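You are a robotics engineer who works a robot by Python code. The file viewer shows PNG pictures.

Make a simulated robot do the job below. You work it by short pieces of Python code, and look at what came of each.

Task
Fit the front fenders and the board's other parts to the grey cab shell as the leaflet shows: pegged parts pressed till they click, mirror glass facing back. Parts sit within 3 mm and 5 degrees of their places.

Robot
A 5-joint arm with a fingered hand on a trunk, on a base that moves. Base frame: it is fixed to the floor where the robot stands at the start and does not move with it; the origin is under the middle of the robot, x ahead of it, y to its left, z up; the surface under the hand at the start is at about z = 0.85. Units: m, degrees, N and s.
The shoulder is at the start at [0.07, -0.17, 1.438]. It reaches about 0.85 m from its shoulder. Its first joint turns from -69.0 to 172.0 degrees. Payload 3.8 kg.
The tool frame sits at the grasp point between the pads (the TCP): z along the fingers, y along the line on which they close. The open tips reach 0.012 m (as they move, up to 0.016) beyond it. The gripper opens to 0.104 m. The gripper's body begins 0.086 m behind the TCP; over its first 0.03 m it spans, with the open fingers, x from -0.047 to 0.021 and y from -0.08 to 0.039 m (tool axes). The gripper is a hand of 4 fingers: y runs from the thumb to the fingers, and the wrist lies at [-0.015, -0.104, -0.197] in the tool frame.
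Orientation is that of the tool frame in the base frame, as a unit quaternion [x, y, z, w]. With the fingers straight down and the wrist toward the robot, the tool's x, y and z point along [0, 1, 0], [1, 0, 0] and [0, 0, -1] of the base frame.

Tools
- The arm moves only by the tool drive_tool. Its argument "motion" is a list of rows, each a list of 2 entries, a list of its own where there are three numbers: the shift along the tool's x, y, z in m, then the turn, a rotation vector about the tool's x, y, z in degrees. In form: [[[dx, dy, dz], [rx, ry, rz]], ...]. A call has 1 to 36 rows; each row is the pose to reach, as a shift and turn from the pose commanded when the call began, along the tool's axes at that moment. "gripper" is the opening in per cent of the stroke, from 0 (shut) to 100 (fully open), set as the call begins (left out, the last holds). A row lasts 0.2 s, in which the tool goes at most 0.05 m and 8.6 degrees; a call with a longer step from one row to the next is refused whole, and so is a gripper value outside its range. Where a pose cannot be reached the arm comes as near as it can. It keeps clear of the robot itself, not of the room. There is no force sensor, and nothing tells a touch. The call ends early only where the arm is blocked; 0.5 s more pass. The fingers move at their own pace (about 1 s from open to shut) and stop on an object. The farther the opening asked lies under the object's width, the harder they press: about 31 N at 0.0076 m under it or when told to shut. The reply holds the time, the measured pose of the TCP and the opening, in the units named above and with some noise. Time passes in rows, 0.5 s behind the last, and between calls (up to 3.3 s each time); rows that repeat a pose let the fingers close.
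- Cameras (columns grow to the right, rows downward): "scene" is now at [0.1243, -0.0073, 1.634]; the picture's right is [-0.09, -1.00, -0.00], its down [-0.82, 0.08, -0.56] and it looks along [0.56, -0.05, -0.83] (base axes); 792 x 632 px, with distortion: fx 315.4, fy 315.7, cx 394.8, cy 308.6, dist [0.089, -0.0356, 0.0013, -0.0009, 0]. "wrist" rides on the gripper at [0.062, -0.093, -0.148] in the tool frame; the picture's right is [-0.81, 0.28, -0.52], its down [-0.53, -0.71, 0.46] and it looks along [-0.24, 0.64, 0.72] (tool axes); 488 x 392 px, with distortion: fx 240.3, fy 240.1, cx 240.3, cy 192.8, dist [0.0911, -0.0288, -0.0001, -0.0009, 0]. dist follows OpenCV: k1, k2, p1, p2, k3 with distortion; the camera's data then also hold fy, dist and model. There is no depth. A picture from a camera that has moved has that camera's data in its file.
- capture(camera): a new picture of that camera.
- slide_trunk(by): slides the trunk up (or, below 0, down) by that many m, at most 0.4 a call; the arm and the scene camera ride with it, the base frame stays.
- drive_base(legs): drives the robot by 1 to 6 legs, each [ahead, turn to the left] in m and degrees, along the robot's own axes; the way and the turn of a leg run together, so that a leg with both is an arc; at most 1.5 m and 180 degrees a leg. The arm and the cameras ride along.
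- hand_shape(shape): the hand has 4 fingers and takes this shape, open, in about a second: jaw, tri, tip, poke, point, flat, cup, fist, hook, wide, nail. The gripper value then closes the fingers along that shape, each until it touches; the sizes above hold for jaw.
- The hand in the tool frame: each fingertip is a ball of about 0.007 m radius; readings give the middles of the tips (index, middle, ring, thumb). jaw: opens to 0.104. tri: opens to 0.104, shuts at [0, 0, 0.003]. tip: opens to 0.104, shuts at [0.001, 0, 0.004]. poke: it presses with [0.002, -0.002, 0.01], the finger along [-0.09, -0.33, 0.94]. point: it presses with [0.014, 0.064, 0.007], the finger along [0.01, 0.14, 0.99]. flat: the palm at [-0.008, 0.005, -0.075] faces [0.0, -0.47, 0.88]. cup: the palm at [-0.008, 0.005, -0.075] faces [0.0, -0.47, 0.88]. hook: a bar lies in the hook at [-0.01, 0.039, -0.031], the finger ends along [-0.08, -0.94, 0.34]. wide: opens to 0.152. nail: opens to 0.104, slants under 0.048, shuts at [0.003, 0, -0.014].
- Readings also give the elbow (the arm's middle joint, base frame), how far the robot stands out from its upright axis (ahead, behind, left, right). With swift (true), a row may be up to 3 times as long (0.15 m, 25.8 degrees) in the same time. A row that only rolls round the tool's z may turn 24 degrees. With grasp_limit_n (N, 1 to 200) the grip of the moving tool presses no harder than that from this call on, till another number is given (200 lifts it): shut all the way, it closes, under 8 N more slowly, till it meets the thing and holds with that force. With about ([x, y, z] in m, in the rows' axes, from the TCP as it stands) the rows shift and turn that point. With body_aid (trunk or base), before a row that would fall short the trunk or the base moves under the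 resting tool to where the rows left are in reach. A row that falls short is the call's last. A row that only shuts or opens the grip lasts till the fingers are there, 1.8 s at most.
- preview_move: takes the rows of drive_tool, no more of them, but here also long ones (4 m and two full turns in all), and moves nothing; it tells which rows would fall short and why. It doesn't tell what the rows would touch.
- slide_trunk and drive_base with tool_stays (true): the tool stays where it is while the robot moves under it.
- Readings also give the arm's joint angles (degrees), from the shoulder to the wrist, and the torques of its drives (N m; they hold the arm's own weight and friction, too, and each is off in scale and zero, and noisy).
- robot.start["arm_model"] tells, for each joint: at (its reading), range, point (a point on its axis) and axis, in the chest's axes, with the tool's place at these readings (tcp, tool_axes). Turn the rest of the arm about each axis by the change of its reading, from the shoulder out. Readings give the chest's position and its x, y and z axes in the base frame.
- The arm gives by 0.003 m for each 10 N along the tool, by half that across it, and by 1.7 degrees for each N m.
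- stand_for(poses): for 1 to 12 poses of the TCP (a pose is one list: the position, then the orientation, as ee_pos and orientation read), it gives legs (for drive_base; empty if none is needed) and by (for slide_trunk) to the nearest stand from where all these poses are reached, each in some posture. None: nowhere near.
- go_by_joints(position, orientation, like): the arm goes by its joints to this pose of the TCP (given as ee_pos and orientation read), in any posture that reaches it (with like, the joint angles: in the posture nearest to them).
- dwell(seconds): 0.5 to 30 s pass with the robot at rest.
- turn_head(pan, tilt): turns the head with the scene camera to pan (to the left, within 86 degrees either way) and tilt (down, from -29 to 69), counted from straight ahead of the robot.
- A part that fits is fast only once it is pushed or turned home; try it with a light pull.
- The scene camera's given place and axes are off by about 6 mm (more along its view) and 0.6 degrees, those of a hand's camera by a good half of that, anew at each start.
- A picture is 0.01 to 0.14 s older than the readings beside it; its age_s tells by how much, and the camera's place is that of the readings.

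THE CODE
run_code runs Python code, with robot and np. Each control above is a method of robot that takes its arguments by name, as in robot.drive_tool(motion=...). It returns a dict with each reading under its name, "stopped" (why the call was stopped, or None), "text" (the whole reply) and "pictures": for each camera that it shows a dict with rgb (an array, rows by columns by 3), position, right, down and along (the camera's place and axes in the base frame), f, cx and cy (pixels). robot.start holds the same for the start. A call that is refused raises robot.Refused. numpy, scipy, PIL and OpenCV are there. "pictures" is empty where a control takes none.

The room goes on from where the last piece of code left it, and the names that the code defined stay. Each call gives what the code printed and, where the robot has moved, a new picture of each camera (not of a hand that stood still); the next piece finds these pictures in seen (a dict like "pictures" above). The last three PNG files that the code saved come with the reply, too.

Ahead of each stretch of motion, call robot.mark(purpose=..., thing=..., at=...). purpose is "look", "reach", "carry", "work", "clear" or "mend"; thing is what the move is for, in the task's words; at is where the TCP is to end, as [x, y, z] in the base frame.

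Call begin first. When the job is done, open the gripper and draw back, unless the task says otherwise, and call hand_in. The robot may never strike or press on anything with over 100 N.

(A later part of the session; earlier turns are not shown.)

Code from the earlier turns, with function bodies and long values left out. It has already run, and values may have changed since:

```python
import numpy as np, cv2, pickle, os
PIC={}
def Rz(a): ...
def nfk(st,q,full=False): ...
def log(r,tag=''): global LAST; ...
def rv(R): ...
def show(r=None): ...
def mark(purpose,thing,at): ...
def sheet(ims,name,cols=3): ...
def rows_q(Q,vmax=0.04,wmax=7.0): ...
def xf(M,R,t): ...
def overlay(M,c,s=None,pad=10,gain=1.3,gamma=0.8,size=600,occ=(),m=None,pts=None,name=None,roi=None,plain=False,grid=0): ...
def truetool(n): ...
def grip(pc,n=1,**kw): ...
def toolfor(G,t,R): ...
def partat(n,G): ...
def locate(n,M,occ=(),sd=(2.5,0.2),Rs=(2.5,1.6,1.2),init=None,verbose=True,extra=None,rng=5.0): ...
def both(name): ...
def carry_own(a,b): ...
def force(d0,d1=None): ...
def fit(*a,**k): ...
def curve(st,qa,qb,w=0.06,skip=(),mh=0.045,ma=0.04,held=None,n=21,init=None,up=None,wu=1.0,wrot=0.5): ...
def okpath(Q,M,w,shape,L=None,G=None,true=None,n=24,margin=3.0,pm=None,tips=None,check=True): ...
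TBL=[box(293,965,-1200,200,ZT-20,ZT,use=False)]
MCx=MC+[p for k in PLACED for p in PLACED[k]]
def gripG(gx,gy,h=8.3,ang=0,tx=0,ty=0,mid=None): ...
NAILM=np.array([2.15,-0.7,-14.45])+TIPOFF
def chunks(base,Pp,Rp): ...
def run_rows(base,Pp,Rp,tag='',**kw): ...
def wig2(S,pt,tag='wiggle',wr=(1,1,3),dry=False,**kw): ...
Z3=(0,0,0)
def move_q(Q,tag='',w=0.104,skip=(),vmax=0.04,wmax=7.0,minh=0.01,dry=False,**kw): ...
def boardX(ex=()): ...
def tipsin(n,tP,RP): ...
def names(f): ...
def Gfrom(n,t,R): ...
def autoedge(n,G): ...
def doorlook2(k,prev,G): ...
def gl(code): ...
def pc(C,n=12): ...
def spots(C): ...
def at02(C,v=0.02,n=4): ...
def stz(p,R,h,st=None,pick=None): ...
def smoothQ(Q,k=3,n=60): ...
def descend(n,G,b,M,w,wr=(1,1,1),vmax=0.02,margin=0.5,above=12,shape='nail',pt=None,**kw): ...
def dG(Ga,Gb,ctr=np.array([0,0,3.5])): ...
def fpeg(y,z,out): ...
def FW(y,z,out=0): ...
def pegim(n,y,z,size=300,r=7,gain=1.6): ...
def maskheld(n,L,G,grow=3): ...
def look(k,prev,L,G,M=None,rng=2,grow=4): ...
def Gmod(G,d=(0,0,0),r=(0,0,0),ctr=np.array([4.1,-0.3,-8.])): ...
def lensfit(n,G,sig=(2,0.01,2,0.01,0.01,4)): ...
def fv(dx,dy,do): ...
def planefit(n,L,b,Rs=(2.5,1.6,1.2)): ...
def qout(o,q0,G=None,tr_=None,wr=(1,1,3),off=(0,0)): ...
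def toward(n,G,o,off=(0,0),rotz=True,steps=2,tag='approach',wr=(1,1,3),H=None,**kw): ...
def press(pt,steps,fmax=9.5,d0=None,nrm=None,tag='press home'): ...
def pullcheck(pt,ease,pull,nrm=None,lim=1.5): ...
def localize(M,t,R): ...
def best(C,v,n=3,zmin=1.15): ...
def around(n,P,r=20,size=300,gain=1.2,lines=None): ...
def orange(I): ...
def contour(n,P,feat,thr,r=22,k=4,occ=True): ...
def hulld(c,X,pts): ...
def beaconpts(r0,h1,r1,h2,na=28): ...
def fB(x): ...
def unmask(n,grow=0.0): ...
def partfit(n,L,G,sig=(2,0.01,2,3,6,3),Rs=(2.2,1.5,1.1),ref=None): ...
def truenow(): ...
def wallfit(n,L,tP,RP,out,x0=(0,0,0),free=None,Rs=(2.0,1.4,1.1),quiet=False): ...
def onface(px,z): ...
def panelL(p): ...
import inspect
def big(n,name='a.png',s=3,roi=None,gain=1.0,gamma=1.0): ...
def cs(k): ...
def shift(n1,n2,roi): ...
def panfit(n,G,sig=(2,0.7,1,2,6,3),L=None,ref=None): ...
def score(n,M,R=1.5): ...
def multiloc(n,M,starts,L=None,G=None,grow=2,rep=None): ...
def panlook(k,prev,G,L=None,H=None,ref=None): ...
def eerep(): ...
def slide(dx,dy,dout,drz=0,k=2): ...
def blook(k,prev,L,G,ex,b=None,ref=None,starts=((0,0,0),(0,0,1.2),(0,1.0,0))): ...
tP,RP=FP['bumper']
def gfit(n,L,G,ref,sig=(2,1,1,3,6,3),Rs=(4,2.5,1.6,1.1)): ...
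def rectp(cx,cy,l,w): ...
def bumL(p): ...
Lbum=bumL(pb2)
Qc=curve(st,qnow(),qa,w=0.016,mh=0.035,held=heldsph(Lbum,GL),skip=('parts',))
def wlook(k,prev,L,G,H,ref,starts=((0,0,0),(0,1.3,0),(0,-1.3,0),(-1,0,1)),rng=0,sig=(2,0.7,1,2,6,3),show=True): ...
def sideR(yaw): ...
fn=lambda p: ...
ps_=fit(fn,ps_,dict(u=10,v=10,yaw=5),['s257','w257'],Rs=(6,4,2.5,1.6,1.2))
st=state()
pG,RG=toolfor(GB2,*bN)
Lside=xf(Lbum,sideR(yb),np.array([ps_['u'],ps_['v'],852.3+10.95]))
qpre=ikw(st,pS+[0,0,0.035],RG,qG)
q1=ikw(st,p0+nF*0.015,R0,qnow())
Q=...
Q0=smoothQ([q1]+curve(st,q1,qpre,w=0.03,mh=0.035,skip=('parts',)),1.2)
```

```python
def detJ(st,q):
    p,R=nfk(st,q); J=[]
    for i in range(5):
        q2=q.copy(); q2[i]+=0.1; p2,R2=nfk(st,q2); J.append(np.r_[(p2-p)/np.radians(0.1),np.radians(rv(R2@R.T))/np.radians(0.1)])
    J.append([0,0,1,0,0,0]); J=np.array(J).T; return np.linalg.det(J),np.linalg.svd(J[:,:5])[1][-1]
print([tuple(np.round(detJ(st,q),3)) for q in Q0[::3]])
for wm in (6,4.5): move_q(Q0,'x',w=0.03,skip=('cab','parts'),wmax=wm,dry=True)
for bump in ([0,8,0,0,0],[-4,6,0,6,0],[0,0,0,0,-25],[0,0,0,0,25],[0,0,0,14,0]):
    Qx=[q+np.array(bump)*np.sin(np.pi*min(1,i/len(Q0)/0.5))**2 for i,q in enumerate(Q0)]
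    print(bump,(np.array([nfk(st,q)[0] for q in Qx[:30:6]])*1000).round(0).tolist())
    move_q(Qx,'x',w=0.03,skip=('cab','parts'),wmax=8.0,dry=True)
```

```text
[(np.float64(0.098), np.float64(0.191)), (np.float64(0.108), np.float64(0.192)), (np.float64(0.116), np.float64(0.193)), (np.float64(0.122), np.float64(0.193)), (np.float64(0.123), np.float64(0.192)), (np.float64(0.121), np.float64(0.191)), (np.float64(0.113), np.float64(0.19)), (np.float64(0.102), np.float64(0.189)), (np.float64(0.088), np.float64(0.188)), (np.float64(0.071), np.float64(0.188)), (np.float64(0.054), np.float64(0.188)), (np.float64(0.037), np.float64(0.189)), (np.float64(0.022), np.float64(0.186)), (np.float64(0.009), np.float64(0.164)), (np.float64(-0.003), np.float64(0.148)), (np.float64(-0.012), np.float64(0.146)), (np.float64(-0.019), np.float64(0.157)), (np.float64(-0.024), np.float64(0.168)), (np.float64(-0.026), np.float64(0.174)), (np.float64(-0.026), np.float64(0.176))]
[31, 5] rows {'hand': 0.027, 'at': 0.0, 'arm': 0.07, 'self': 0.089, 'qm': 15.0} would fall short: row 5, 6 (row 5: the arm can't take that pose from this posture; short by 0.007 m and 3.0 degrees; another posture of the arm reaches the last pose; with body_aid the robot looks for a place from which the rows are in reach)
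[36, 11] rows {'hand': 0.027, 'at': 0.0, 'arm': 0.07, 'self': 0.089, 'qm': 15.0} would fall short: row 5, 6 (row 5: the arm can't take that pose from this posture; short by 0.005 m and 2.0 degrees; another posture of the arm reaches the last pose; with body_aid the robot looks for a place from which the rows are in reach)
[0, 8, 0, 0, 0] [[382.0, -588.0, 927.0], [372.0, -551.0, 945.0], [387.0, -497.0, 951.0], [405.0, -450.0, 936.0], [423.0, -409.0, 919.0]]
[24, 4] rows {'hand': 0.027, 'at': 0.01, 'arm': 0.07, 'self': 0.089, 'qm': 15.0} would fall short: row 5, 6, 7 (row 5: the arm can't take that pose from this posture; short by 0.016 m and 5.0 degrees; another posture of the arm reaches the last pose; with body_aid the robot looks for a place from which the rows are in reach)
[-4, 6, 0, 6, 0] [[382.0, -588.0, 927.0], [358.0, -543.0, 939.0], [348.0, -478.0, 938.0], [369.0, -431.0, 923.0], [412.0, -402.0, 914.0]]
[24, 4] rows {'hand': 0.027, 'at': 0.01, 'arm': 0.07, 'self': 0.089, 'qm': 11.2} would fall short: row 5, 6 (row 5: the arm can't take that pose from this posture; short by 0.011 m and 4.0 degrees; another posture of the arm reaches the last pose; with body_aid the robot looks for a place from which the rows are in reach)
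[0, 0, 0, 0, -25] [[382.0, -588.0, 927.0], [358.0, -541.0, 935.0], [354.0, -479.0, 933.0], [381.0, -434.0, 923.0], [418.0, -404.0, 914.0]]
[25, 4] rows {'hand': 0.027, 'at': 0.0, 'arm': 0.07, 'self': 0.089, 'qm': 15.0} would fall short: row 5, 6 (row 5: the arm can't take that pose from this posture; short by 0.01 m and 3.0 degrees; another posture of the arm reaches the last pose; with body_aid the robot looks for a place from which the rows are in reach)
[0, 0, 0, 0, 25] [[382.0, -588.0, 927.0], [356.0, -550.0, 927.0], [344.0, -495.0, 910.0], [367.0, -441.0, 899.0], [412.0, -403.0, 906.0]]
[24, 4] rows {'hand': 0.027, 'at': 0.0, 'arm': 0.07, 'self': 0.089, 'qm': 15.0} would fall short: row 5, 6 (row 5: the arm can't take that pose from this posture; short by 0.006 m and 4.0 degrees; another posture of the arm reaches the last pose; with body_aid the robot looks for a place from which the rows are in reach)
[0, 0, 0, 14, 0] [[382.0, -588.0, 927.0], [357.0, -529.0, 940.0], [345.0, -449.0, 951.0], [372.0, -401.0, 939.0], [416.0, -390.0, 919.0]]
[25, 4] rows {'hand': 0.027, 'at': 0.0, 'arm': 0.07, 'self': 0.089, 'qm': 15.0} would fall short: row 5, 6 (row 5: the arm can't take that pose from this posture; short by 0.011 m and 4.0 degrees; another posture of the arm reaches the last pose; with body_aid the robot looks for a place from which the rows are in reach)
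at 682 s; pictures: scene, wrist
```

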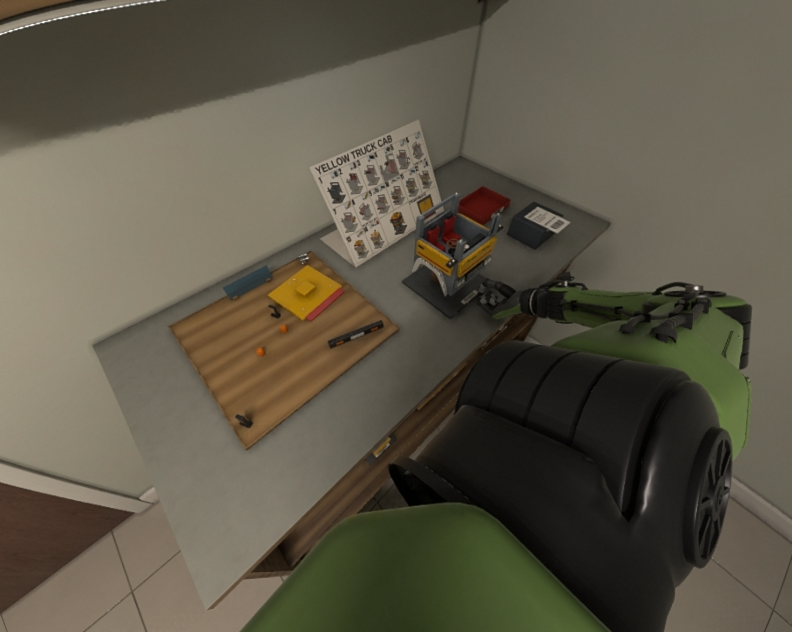

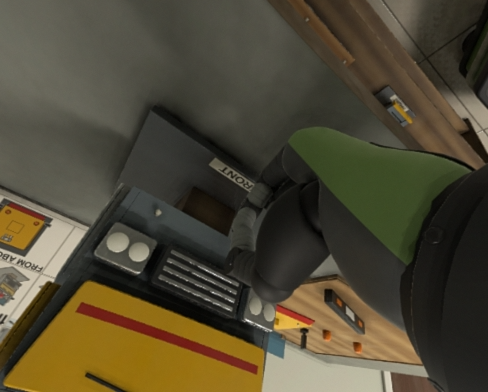

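```python
base_,Pp,Rp,QQ=rows_q(Q0,0.04,8.0); ch=list(chunks(base_,Pp,Rp)); rows=ch[0]
print(np.round(np.array(rows[:8]).reshape(-1,6),3))
z=[[0,0,0],[0,0,0]]
for name,rr in (('pad3',[z]*3+rows[:20]),('first8',rows[:8]),('first4x',rows[:4]+[rows[3]]*4+rows[4:12]),('skip',rows[4:12])):
    print(name,robot.preview_move(motion=rr)['text'].split('\n')[0][:200])
```

```text
[[ -0.008  -0.002  -0.016  -0.911  -2.465   3.837]
 [ -0.026  -0.003  -0.025  -3.318  -3.707  11.351]
 [ -0.046  -0.003  -0.031  -6.123  -3.914  18.836]
 [ -0.067   0.     -0.035  -8.935  -2.954  26.258]
 [ -0.089   0.006  -0.035 -11.278  -0.594  33.532]
 [ -0.11    0.013  -0.031 -12.65    3.235  40.437]
 [ -0.131   0.02   -0.021 -12.691   8.229  46.752]
 [ -0.149   0.025  -0.006 -11.485  13.839  52.469]]
pad3 would fall short: row 5, 6 (row 5: the arm can't take that pose from this posture; short by 0.018 m and 8.0 degrees; another posture of the arm reaches the last pose; with body_aid the robot looks for
first8 would fall short: row 5, 6 (row 5: the arm can't take that pose from this posture; short by 0.01 m and 4.0 degrees; no clear posture reaches the last pose from here; with body_aid the robot looks for 
first4x every row is in reach
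skip would fall short: row 1, 2 (row 1: the arm can't take that pose from this posture; short by 0.008 m and 4.0 degrees; no clear posture reaches the last pose from here; it does with the tool turned by [
at 682 s; pictures: scene, wrist
```

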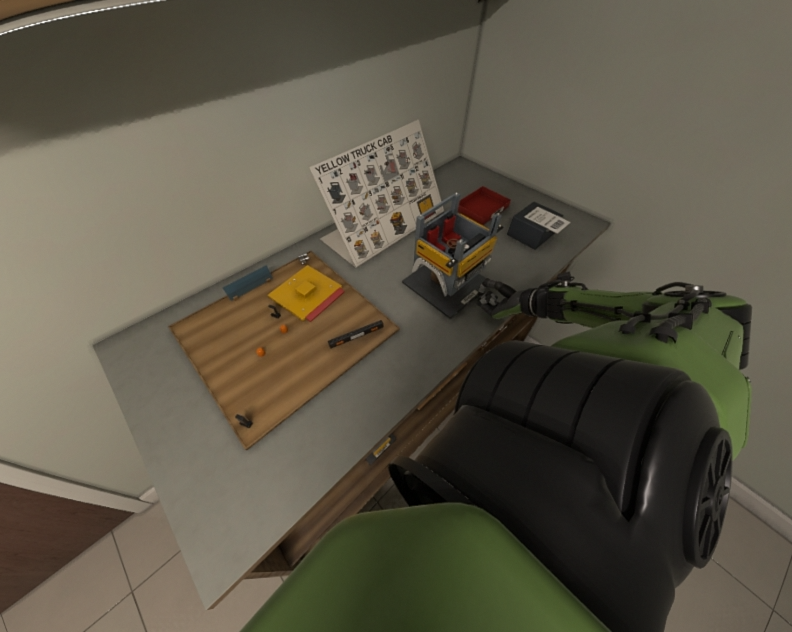

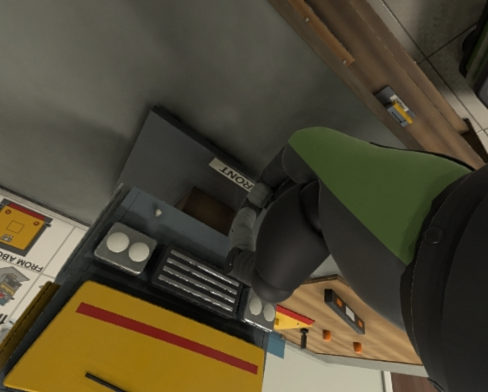

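```python
import subprocess
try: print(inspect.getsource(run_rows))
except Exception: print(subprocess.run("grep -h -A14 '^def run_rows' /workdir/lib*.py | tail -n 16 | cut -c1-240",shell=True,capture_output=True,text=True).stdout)
print(robot.preview_move(motion=[z]*10)['text'][:300])
print(LAST['text'])
```

```text
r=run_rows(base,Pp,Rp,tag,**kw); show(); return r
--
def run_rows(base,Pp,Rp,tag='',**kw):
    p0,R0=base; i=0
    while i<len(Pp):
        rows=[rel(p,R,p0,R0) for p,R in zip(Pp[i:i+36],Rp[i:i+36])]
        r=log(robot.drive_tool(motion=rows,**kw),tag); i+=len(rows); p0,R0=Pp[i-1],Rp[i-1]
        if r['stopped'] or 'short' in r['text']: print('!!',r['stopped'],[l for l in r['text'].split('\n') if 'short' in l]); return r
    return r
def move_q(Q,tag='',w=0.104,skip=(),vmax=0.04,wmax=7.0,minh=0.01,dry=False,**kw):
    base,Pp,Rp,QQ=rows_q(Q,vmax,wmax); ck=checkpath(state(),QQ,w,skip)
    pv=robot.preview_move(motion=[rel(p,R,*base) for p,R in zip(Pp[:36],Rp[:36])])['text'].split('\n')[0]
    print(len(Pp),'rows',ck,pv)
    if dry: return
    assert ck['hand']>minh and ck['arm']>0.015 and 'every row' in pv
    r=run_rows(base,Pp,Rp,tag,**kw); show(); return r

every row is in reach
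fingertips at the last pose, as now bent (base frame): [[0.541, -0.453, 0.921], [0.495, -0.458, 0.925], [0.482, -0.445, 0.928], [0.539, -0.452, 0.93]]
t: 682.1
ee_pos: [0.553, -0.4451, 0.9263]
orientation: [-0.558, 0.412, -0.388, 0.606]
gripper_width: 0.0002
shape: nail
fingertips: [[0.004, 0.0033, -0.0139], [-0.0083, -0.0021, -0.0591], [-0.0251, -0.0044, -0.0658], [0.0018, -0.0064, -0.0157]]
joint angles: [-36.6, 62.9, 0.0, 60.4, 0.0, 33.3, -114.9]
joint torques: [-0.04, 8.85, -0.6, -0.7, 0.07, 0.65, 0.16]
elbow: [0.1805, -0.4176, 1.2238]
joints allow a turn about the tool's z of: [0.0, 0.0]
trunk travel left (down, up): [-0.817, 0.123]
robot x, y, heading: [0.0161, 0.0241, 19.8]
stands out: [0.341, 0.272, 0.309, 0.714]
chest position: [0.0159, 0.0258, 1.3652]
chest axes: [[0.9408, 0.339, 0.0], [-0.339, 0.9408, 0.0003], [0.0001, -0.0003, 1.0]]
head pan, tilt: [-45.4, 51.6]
at 682 s; pictures: scene, wrist
```

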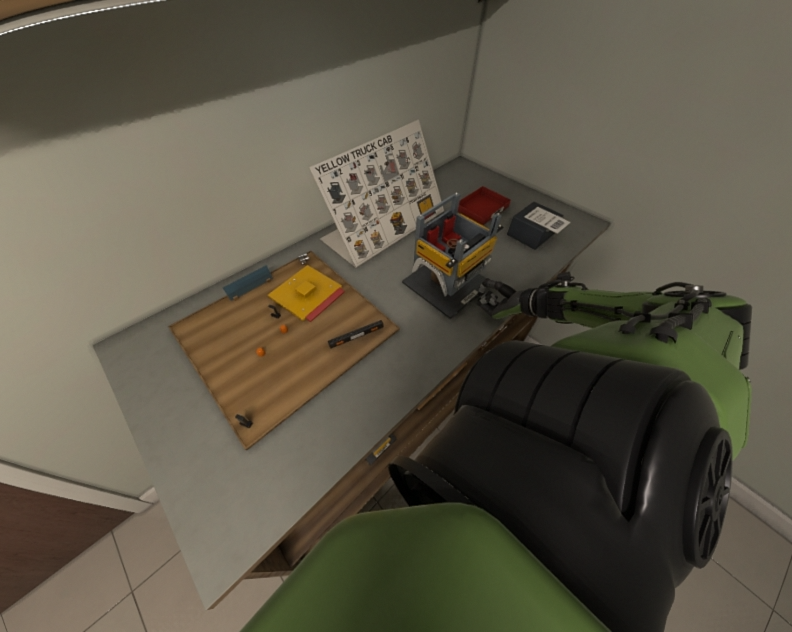

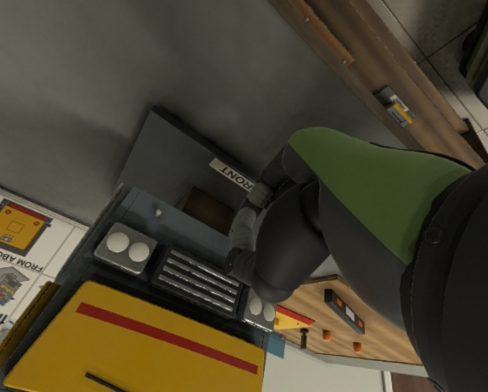

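```python
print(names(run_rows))
mark('mend','bumper',pG)
r=run_rows(base_,Pp,Rp,'back to bumper',gripper=29,grasp_limit_n=200); show(); print(r['text'][:400]); print(qpre)
```

```text
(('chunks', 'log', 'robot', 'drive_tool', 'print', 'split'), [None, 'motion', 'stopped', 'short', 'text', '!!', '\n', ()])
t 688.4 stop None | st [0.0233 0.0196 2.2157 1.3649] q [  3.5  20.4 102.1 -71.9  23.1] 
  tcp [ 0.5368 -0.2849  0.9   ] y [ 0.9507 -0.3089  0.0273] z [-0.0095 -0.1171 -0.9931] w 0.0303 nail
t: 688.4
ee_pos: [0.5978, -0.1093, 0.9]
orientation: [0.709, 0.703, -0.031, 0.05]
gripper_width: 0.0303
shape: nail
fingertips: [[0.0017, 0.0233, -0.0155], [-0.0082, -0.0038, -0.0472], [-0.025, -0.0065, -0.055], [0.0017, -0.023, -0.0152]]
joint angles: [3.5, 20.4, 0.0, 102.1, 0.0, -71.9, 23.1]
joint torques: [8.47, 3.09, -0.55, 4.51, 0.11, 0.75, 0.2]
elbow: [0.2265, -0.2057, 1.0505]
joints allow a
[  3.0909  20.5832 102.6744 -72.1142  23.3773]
at 688 s; pictures: scene, wrist
```

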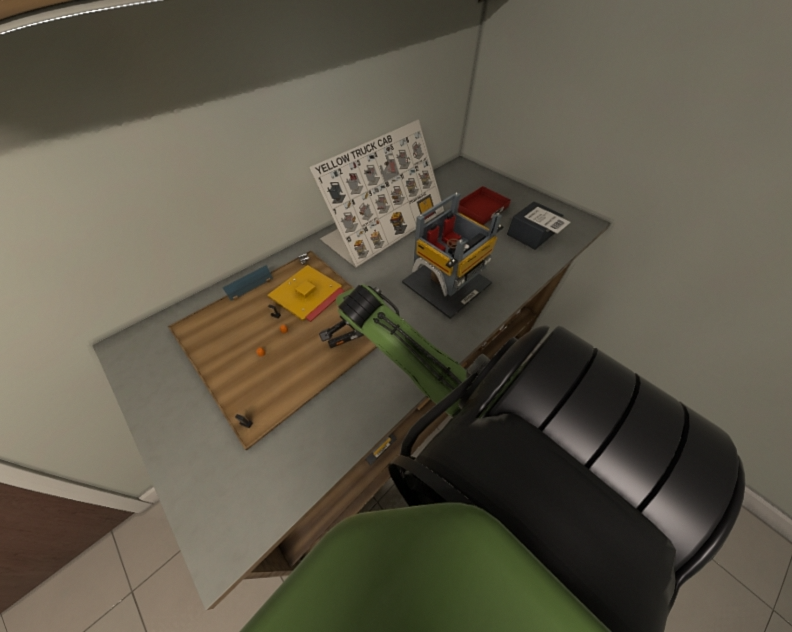

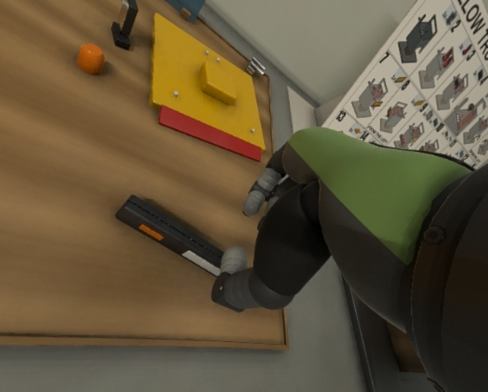

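```python
both('258'); locate('w258',boardX(),rng=5); unmask('w258'); multiloc('w258',boardX(),[(0,0,0),(0,1.2,0),(1.2,0,0),(0,0,1.5)])
ps2=fit(fn,ps_,dict(u=5,v=5,yaw=3),['w258'],Rs=(4,2.5,1.6,1.2))
yb=ps2['yaw']; nb=Rz(yb)[:,0]; cb=np.array([ps2['u'],ps2['v'],852.5]); print(tipsin('w258',cb,Rz(yb))[1])
overlay(boardX()+fn(ps2),'w258',size=1200,gain=1.3,roi=(0,0,488,392),name='/workdir/a.png')
```

```text
w258 n 585 mad 0.24 true-cam [-0.1 -1.4 -2.6] [-0.08  0.06 -0.01] true-ee [-1.4  0.7 -2.6] true-fk [-0.1 -1.4 -2.6]
w258 (0, 0, 0) score 541 n 919 mad 0.24 true-fk [-0.1 -1.4 -2.7] [-0.1   0.06 -0.01]
w258 (0, 1.2, 0) score 540 n 916 mad 0.25 true-fk [-0.1 -1.3 -2.7] [-0.1   0.06 -0.01]
w258 (1.2, 0, 0) score 542 n 918 mad 0.26 true-fk [-0.1 -1.3 -2.7] [-0.1   0.06 -0.01]
w258 (0, 0, 1.5) score 542 n 914 mad 0.25 true-fk [-0.2 -1.4 -2.6] [-0.09  0.07 -0.  ]
u=534.40(0.05) v=-280.09(0.06) yaw=-17.38(0.08)
   w258:n317/0.46
[[25.2, 1.2, 59.9], [-21.1, 1.7, 58.5]]
at 688 s; pictures: a.png
```

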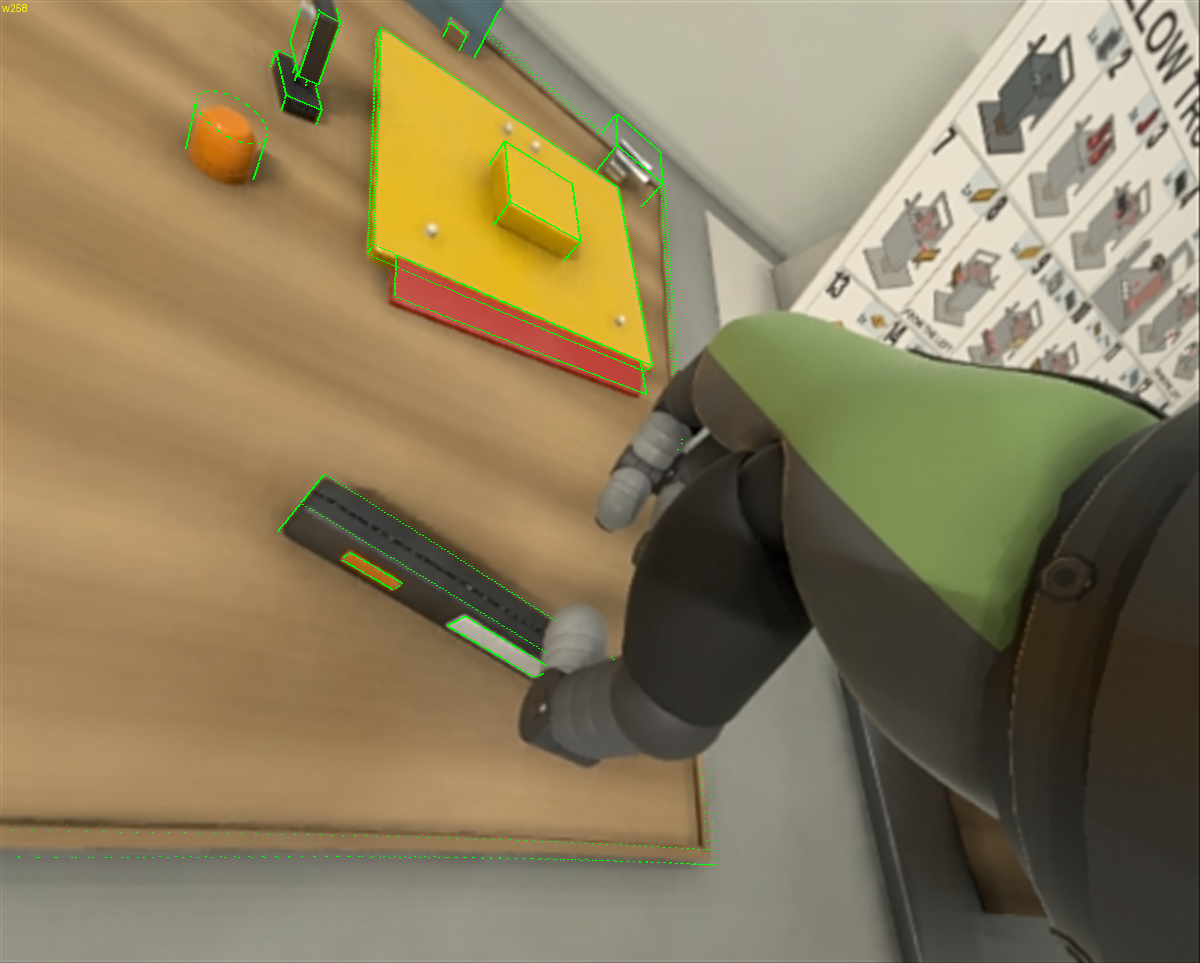

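```python
Rb=Rz(yb); th=np.array([-21.1,1.7,58.5])
way=[(-23.5,0.5,44),(-24,0,32),(-22,0,27.3),(-17,0,27.3),(-13,0,29.3),(-9,0,30.6),(-5.5,0,31.2),(-3,0,31.5)]
S=[(Rb@(np.array(w)-th),Z3) for w in way]
r=wig2(S,np.array([0.0017,-0.023,-0.0152]),tag='tip over'); assert not r['stopped']
both('259'); n_='w259'; PIC[n_]['own']=carry_own('w258',n_); unmask(n_); multiloc(n_,boardX(),[(0,0,0),(0,1.2,0),(0,0,1.5)])
bN=(cb+nb*11.5,Rz(yb+90)); bL=planefit(n_,Lbum,bN,Rs=(6,4,2.5,1.6,1.2))
overlay(xf(Lbum,bL[1],bL[0]),n_,size=900,gain=1.6,roi=(90,130,330,330),name='/workdir/a.png')
```

```text
planned turn [0.48 0.04 0.02] shift [ 16.8  -7.  -27. ]
tip over went [ 16.   -6.8 -26.7] [ 0.57  0.09 -0.16] w 0.0303 None
w259 (0, 0, 0) score 526 n 842 mad 0.24 true-fk [-0.2 -1.5 -2.9] [ 0.01  0.04 -0.01]
w259 (0, 1.2, 0) score 526 n 840 mad 0.24 true-fk [-0.2 -1.5 -2.9] [ 0.01  0.04 -0.01]
w259 (0, 0, 1.5) score 526 n 836 mad 0.24 true-fk [-0.2 -1.5 -2.9] [ 0.02  0.05 -0.01]
u=-0.78(0.05) v=-0.02(0.06) yaw=0.04(0.07)
   w259:n321/0.30
[ 544.6 -283.5  852.5] [[-0.7, -31.7, 32.9], [0.0, 14.6, 31.7]]
at 691 s; pictures: scene, wrist, a.png
```

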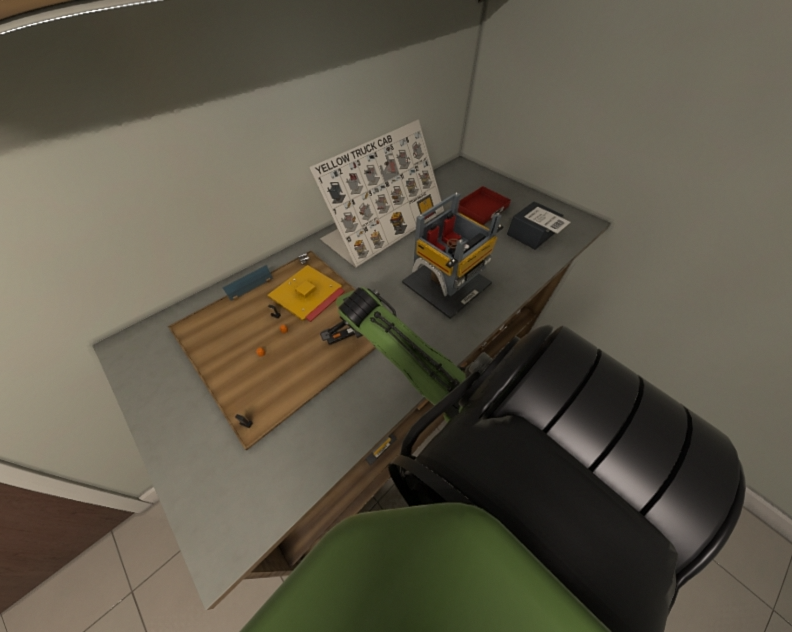

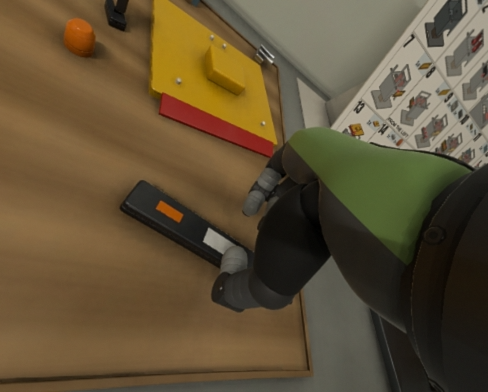

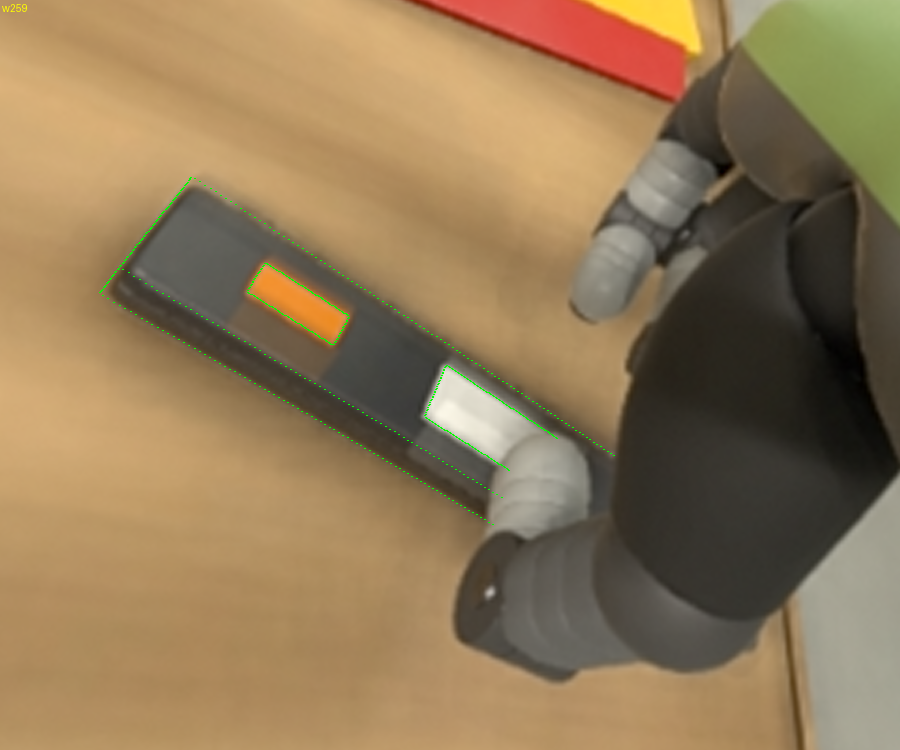

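```python
both('260'); n_='w260'; PIC[n_]['own']=carry_own('w259',n_); unmask(n_); multiloc(n_,boardX(),[(0,0,0)]); bL=planefit(n_,Lbum,bL,Rs=(3,2,1.4,1.1))
GB2=gripG(0,-1.0,h=16.0,ang=0,tx=-1,ty=-5.7,mid=NAILM); print(GB2[0])
descend(n_,GB2,bL,boardX(),30,above=8,pt=NAILM/1000); d_free=LAST
n_,bL,G0=blook('261','w260',Lbum,GB2,(),bL,starts=[(0,0,0)]); print(force(PIC['w260']['read']))
overlay(xf(Lbum,bL[1],bL[0]),n_,size=900,gain=1.6,roi=(110,150,330,330),name='/workdir/a.png')
```

```text
w260 (0, 0, 0) score 525 n 850 mad 0.25 true-fk [-0.1 -1.5 -2.9] [ 0.01  0.05 -0.02]
u=-0.05(0.05) v=0.04(0.06) yaw=-0.03(0.07)
   w260:n323/0.28
[ 544.5 -283.5  852.5] [[-0.6, -31.8, 32.8], [0.0, 14.4, 31.6]]
[ 5.4382 -1.8786  1.951 ]
left [-0.09 -0.19  0.13]
room {'index': (9.5, 1.0), 'middle': (22.2, 1.0), 'thumb': (7.0, 1.0)} qm 42.1
[1] rows {'hand': 0.188, 'at': 0.0, 'arm': 0.07, 'self': 0.08, 'qm': 42.1} every row is in reach
t 691.3 stop None | st [0.0236 0.0192 2.2157 1.3649] q [  4.3  19.   92.9 -63.3  21.9] 
  tcp [ 0.5458 -0.2874  0.8579] y [ 0.955  -0.2959  0.0209] z [-0.0107 -0.1047 -0.9944] w 0.0303 nail
w261 (0, 0, 0) score 471 n 725 mad 0.22 true-fk [-0.5 -0.9 -2.3] [-0.08 -0.06  0.04]
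u=-0.25(0.05) v=0.15(0.06) yaw=0.02(0.07)
   w261:n326/0.32
[ 544.3 -283.4  852.5] [[0.8, -24.1, 18.6], [0.6, 22.2, 17.4]]
[ 4.6 -1.1  3.1] [0.2 0.3 0.1] wanted [ 5.4 -1.9  2. ]
[-0.1  0.8 -0.4]
at 691 s; pictures: scene, wrist, a.png
```

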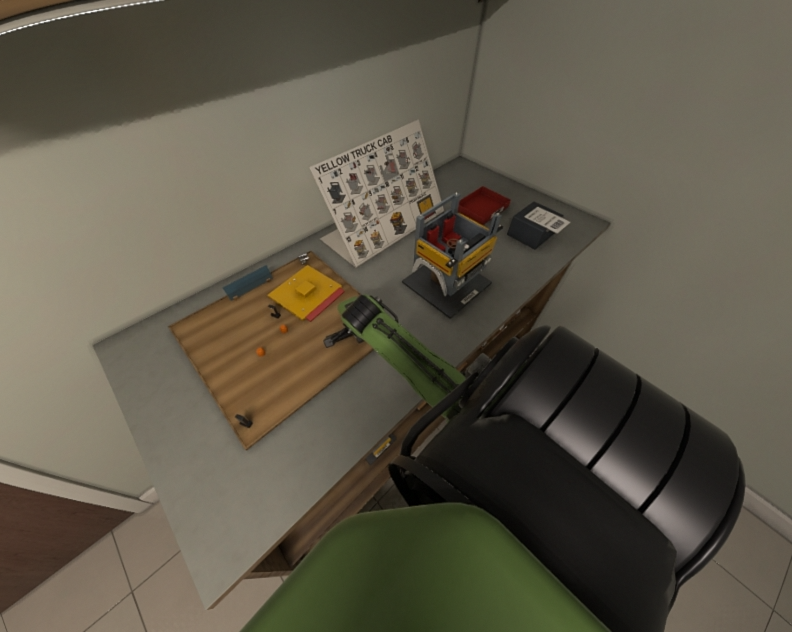

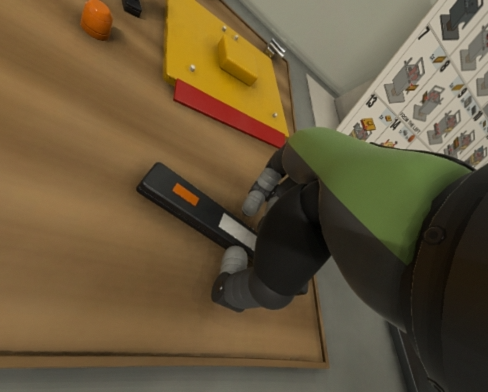

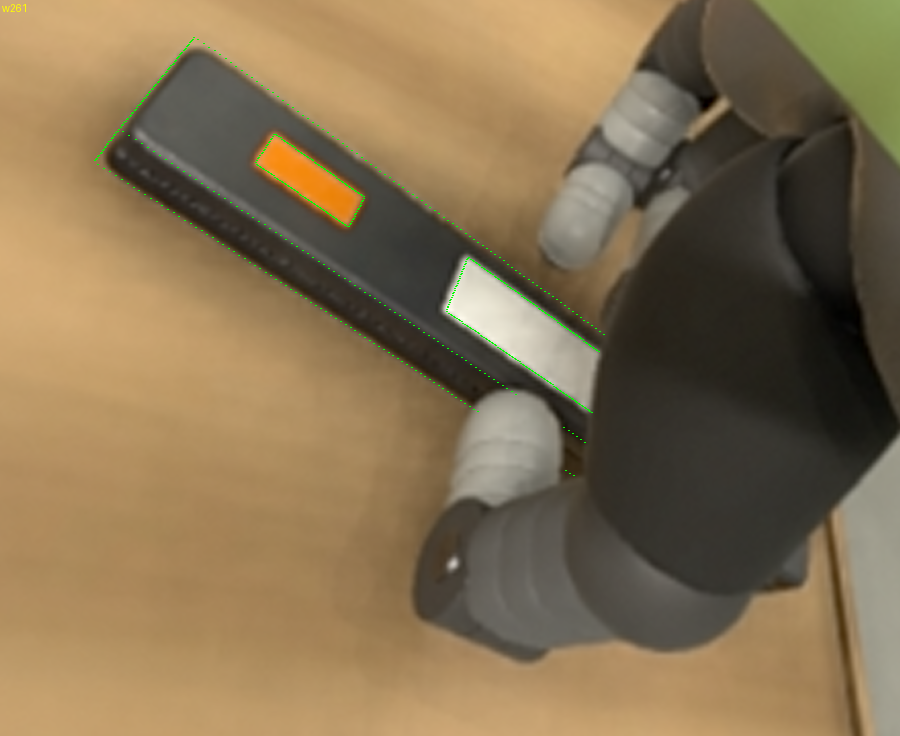

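```python
r=grip(0,1,grasp_limit_n=5); r=grip(0,1,grasp_limit_n=15); print(force(d_free))
both('262'); n_='w262'; PIC[n_]['own']=carry_own('w261',n_); unmask(n_); multiloc(n_,boardX(),[(0,0,0)]); bL=planefit(n_,Lbum,bL,Rs=(6,4,2.5,1.4,1.1)); G0=Gfrom(n_,*bL); print(G0[0].round(1),rv(G0[1]@GB2[1].T).round(1))
im1=overlay(xf(Lbum,bL[1],bL[0]),n_,size=800,gain=1.6,roi=(110,150,330,330))
assert r['gripper_width']>0.012
mark('carry','bumper',toolfor(G0,tP,RP)[0])
r=wig2([(np.array([0,0,z]),Z3) for z in (5,12,20)],NAILM/1000,tag='lift'); print(LAST['fingertips'])
both('263'); n_='w263'; PIC[n_]['own']=carry_own('w262',n_); unmask(n_); multiloc(n_,boardX(),[(0,0,0)])
GL=gfit(n_,Lbum,G0,GB2,sig=(2,2,2,3,6,3))
sheet([im1,overlay(xf(Lbum,*partat(n_,GL)[::-1]),n_,size=800,gain=1.6,roi=(110,150,330,330))],'/workdir/a.png',2)
```

```text
grip None 0.0148 [[0.0032, 0.0151, -0.0129], [-0.0086, -0.0042, -0.0518], [-0.0248, -0.007, -0.0607], [0.0032, -0.0169, -0.0154]]
grip None 0.0141 [[0.0054, 0.014, -0.0131], [-0.0079, -0.0019, -0.0578], [-0.0253, -0.0055, -0.0647], [0.0032, -0.0169, -0.0154]]
[-0.9 -0.3 -1.3]
w262 (0, 0, 0) score 475 n 730 mad 0.23 true-fk [-0.8 -1.2 -1.8] [-0.01 -0.07  0.09]
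u=0.33(0.06) v=1.37(0.06) yaw=2.56(0.07)
   w262:n306/0.25
[ 544.6 -282.   852.5] [[2.1, -15.3, 16.7], [1.4, 15.7, 18.6]]
[ 6.1 -1.4  4. ] [-0.1  0.3 -2.4]
planned turn [-0.69 -0.08 -0.03] shift [ 0.  0. 20.]
lift went [-0.3 -1.6 19.4] [-0.74  0.03 -0.2 ] w 0.0138 None
[[0.0054, 0.014, -0.0131], [-0.0079, -0.0019, -0.0578], [-0.0253, -0.0055, -0.0647], [0.0032, -0.0173, -0.0134]]
w263 (0, 0, 0) score 542 n 853 mad 0.25 true-fk [-0.9 -0.8 -2.3] [-0.03 -0.03  0.05]
tx=-0.18(0.05) ty=0.95(0.24) tz=1.70(0.37) rx=0.58(0.24) ry=-3.29(0.50) rz=-0.93(0.33)
   w263:n409/0.15
[ 5.17 -0.6   5.77] [ 0.6 -3.  -3.4] [[2.0, -14.3, 18.7], [1.6, 17.1, 18.1]]
at 695 s; pictures: scene, wrist, a.png
```

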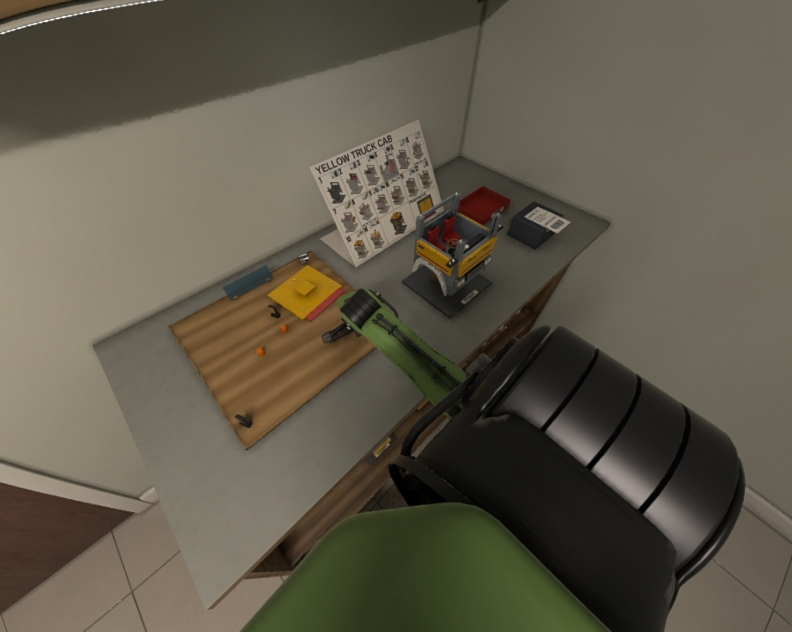

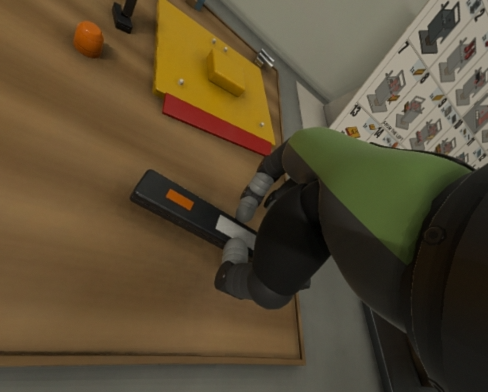

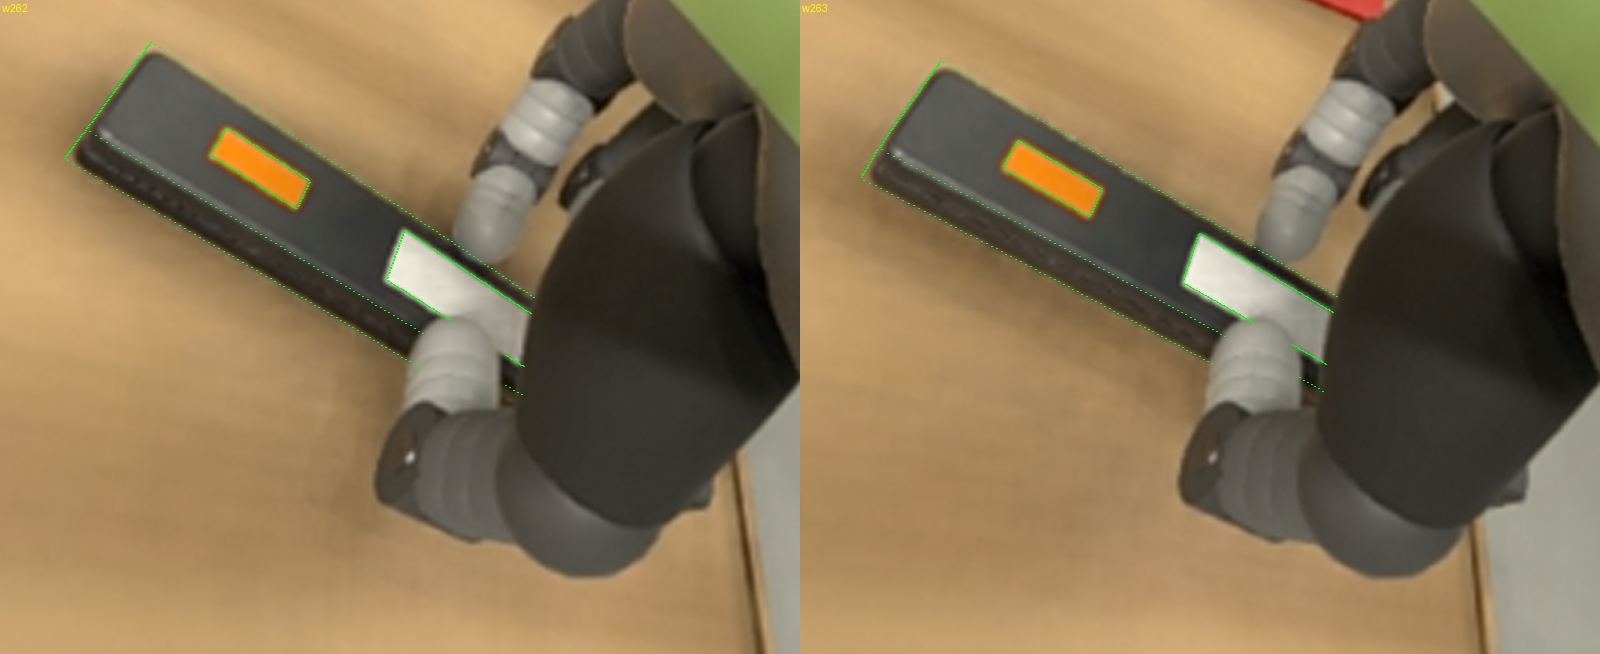

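```python
r=log(robot.dwell(seconds=2.5),'settle')
both('264'); n_='w264'; PIC[n_]['own']=carry_own('w263',n_)
G3=gfit(n_,Lbum,GL,GB2,sig=(2,2,2,3,6,3)); print(r['gripper_width'],r['fingertips'])
print('plate',shift('w263','w264',(211,210,226,228)),'light',shift('w263','w264',(162,185,198,212)))
print('earlier: plate',shift('w255','w256',(208,208,224,230)), 'this', shift('w262','w263',(211,208,226,228)),'old vs new',shift('w256','w264',(210,208,226,228)))
sheet([big(n,None,s=9,roi=(195,185,285,275),gain=1.8,gamma=0.8) for n in ('w256','w264')],'/workdir/a.png',2)
```

```text
tx=0.51(0.05) ty=-0.15(0.25) tz=0.37(0.37) rx=-1.29(0.24) ry=0.28(0.51) rz=2.34(0.33)
   w264:n401/0.15
[ 5.75 -0.39  6.14] [-0.7 -2.8 -1. ] [[2.0, -14.4, 18.7], [1.4, 16.7, 20.3]]
0.0136 [[0.0054, 0.014, -0.0131], [-0.0075, -0.0017, -0.0594], [-0.0253, -0.0055, -0.0647], [0.0041, -0.0171, -0.0148]]
plate (array([-0.63, -0.75], dtype=float32), 0.9965) light (array([ 0.38, -2.27], dtype=float32), 0.9583)
earlier: plate (array([-0.39,  1.81], dtype=float32), 0.9964) this (array([-0.75,  1.19], dtype=float32), 0.9923) old vs new (array([ 1.89, -0.89], dtype=float32), 0.9958)
at 697 s; pictures: scene, wrist, a.png
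```

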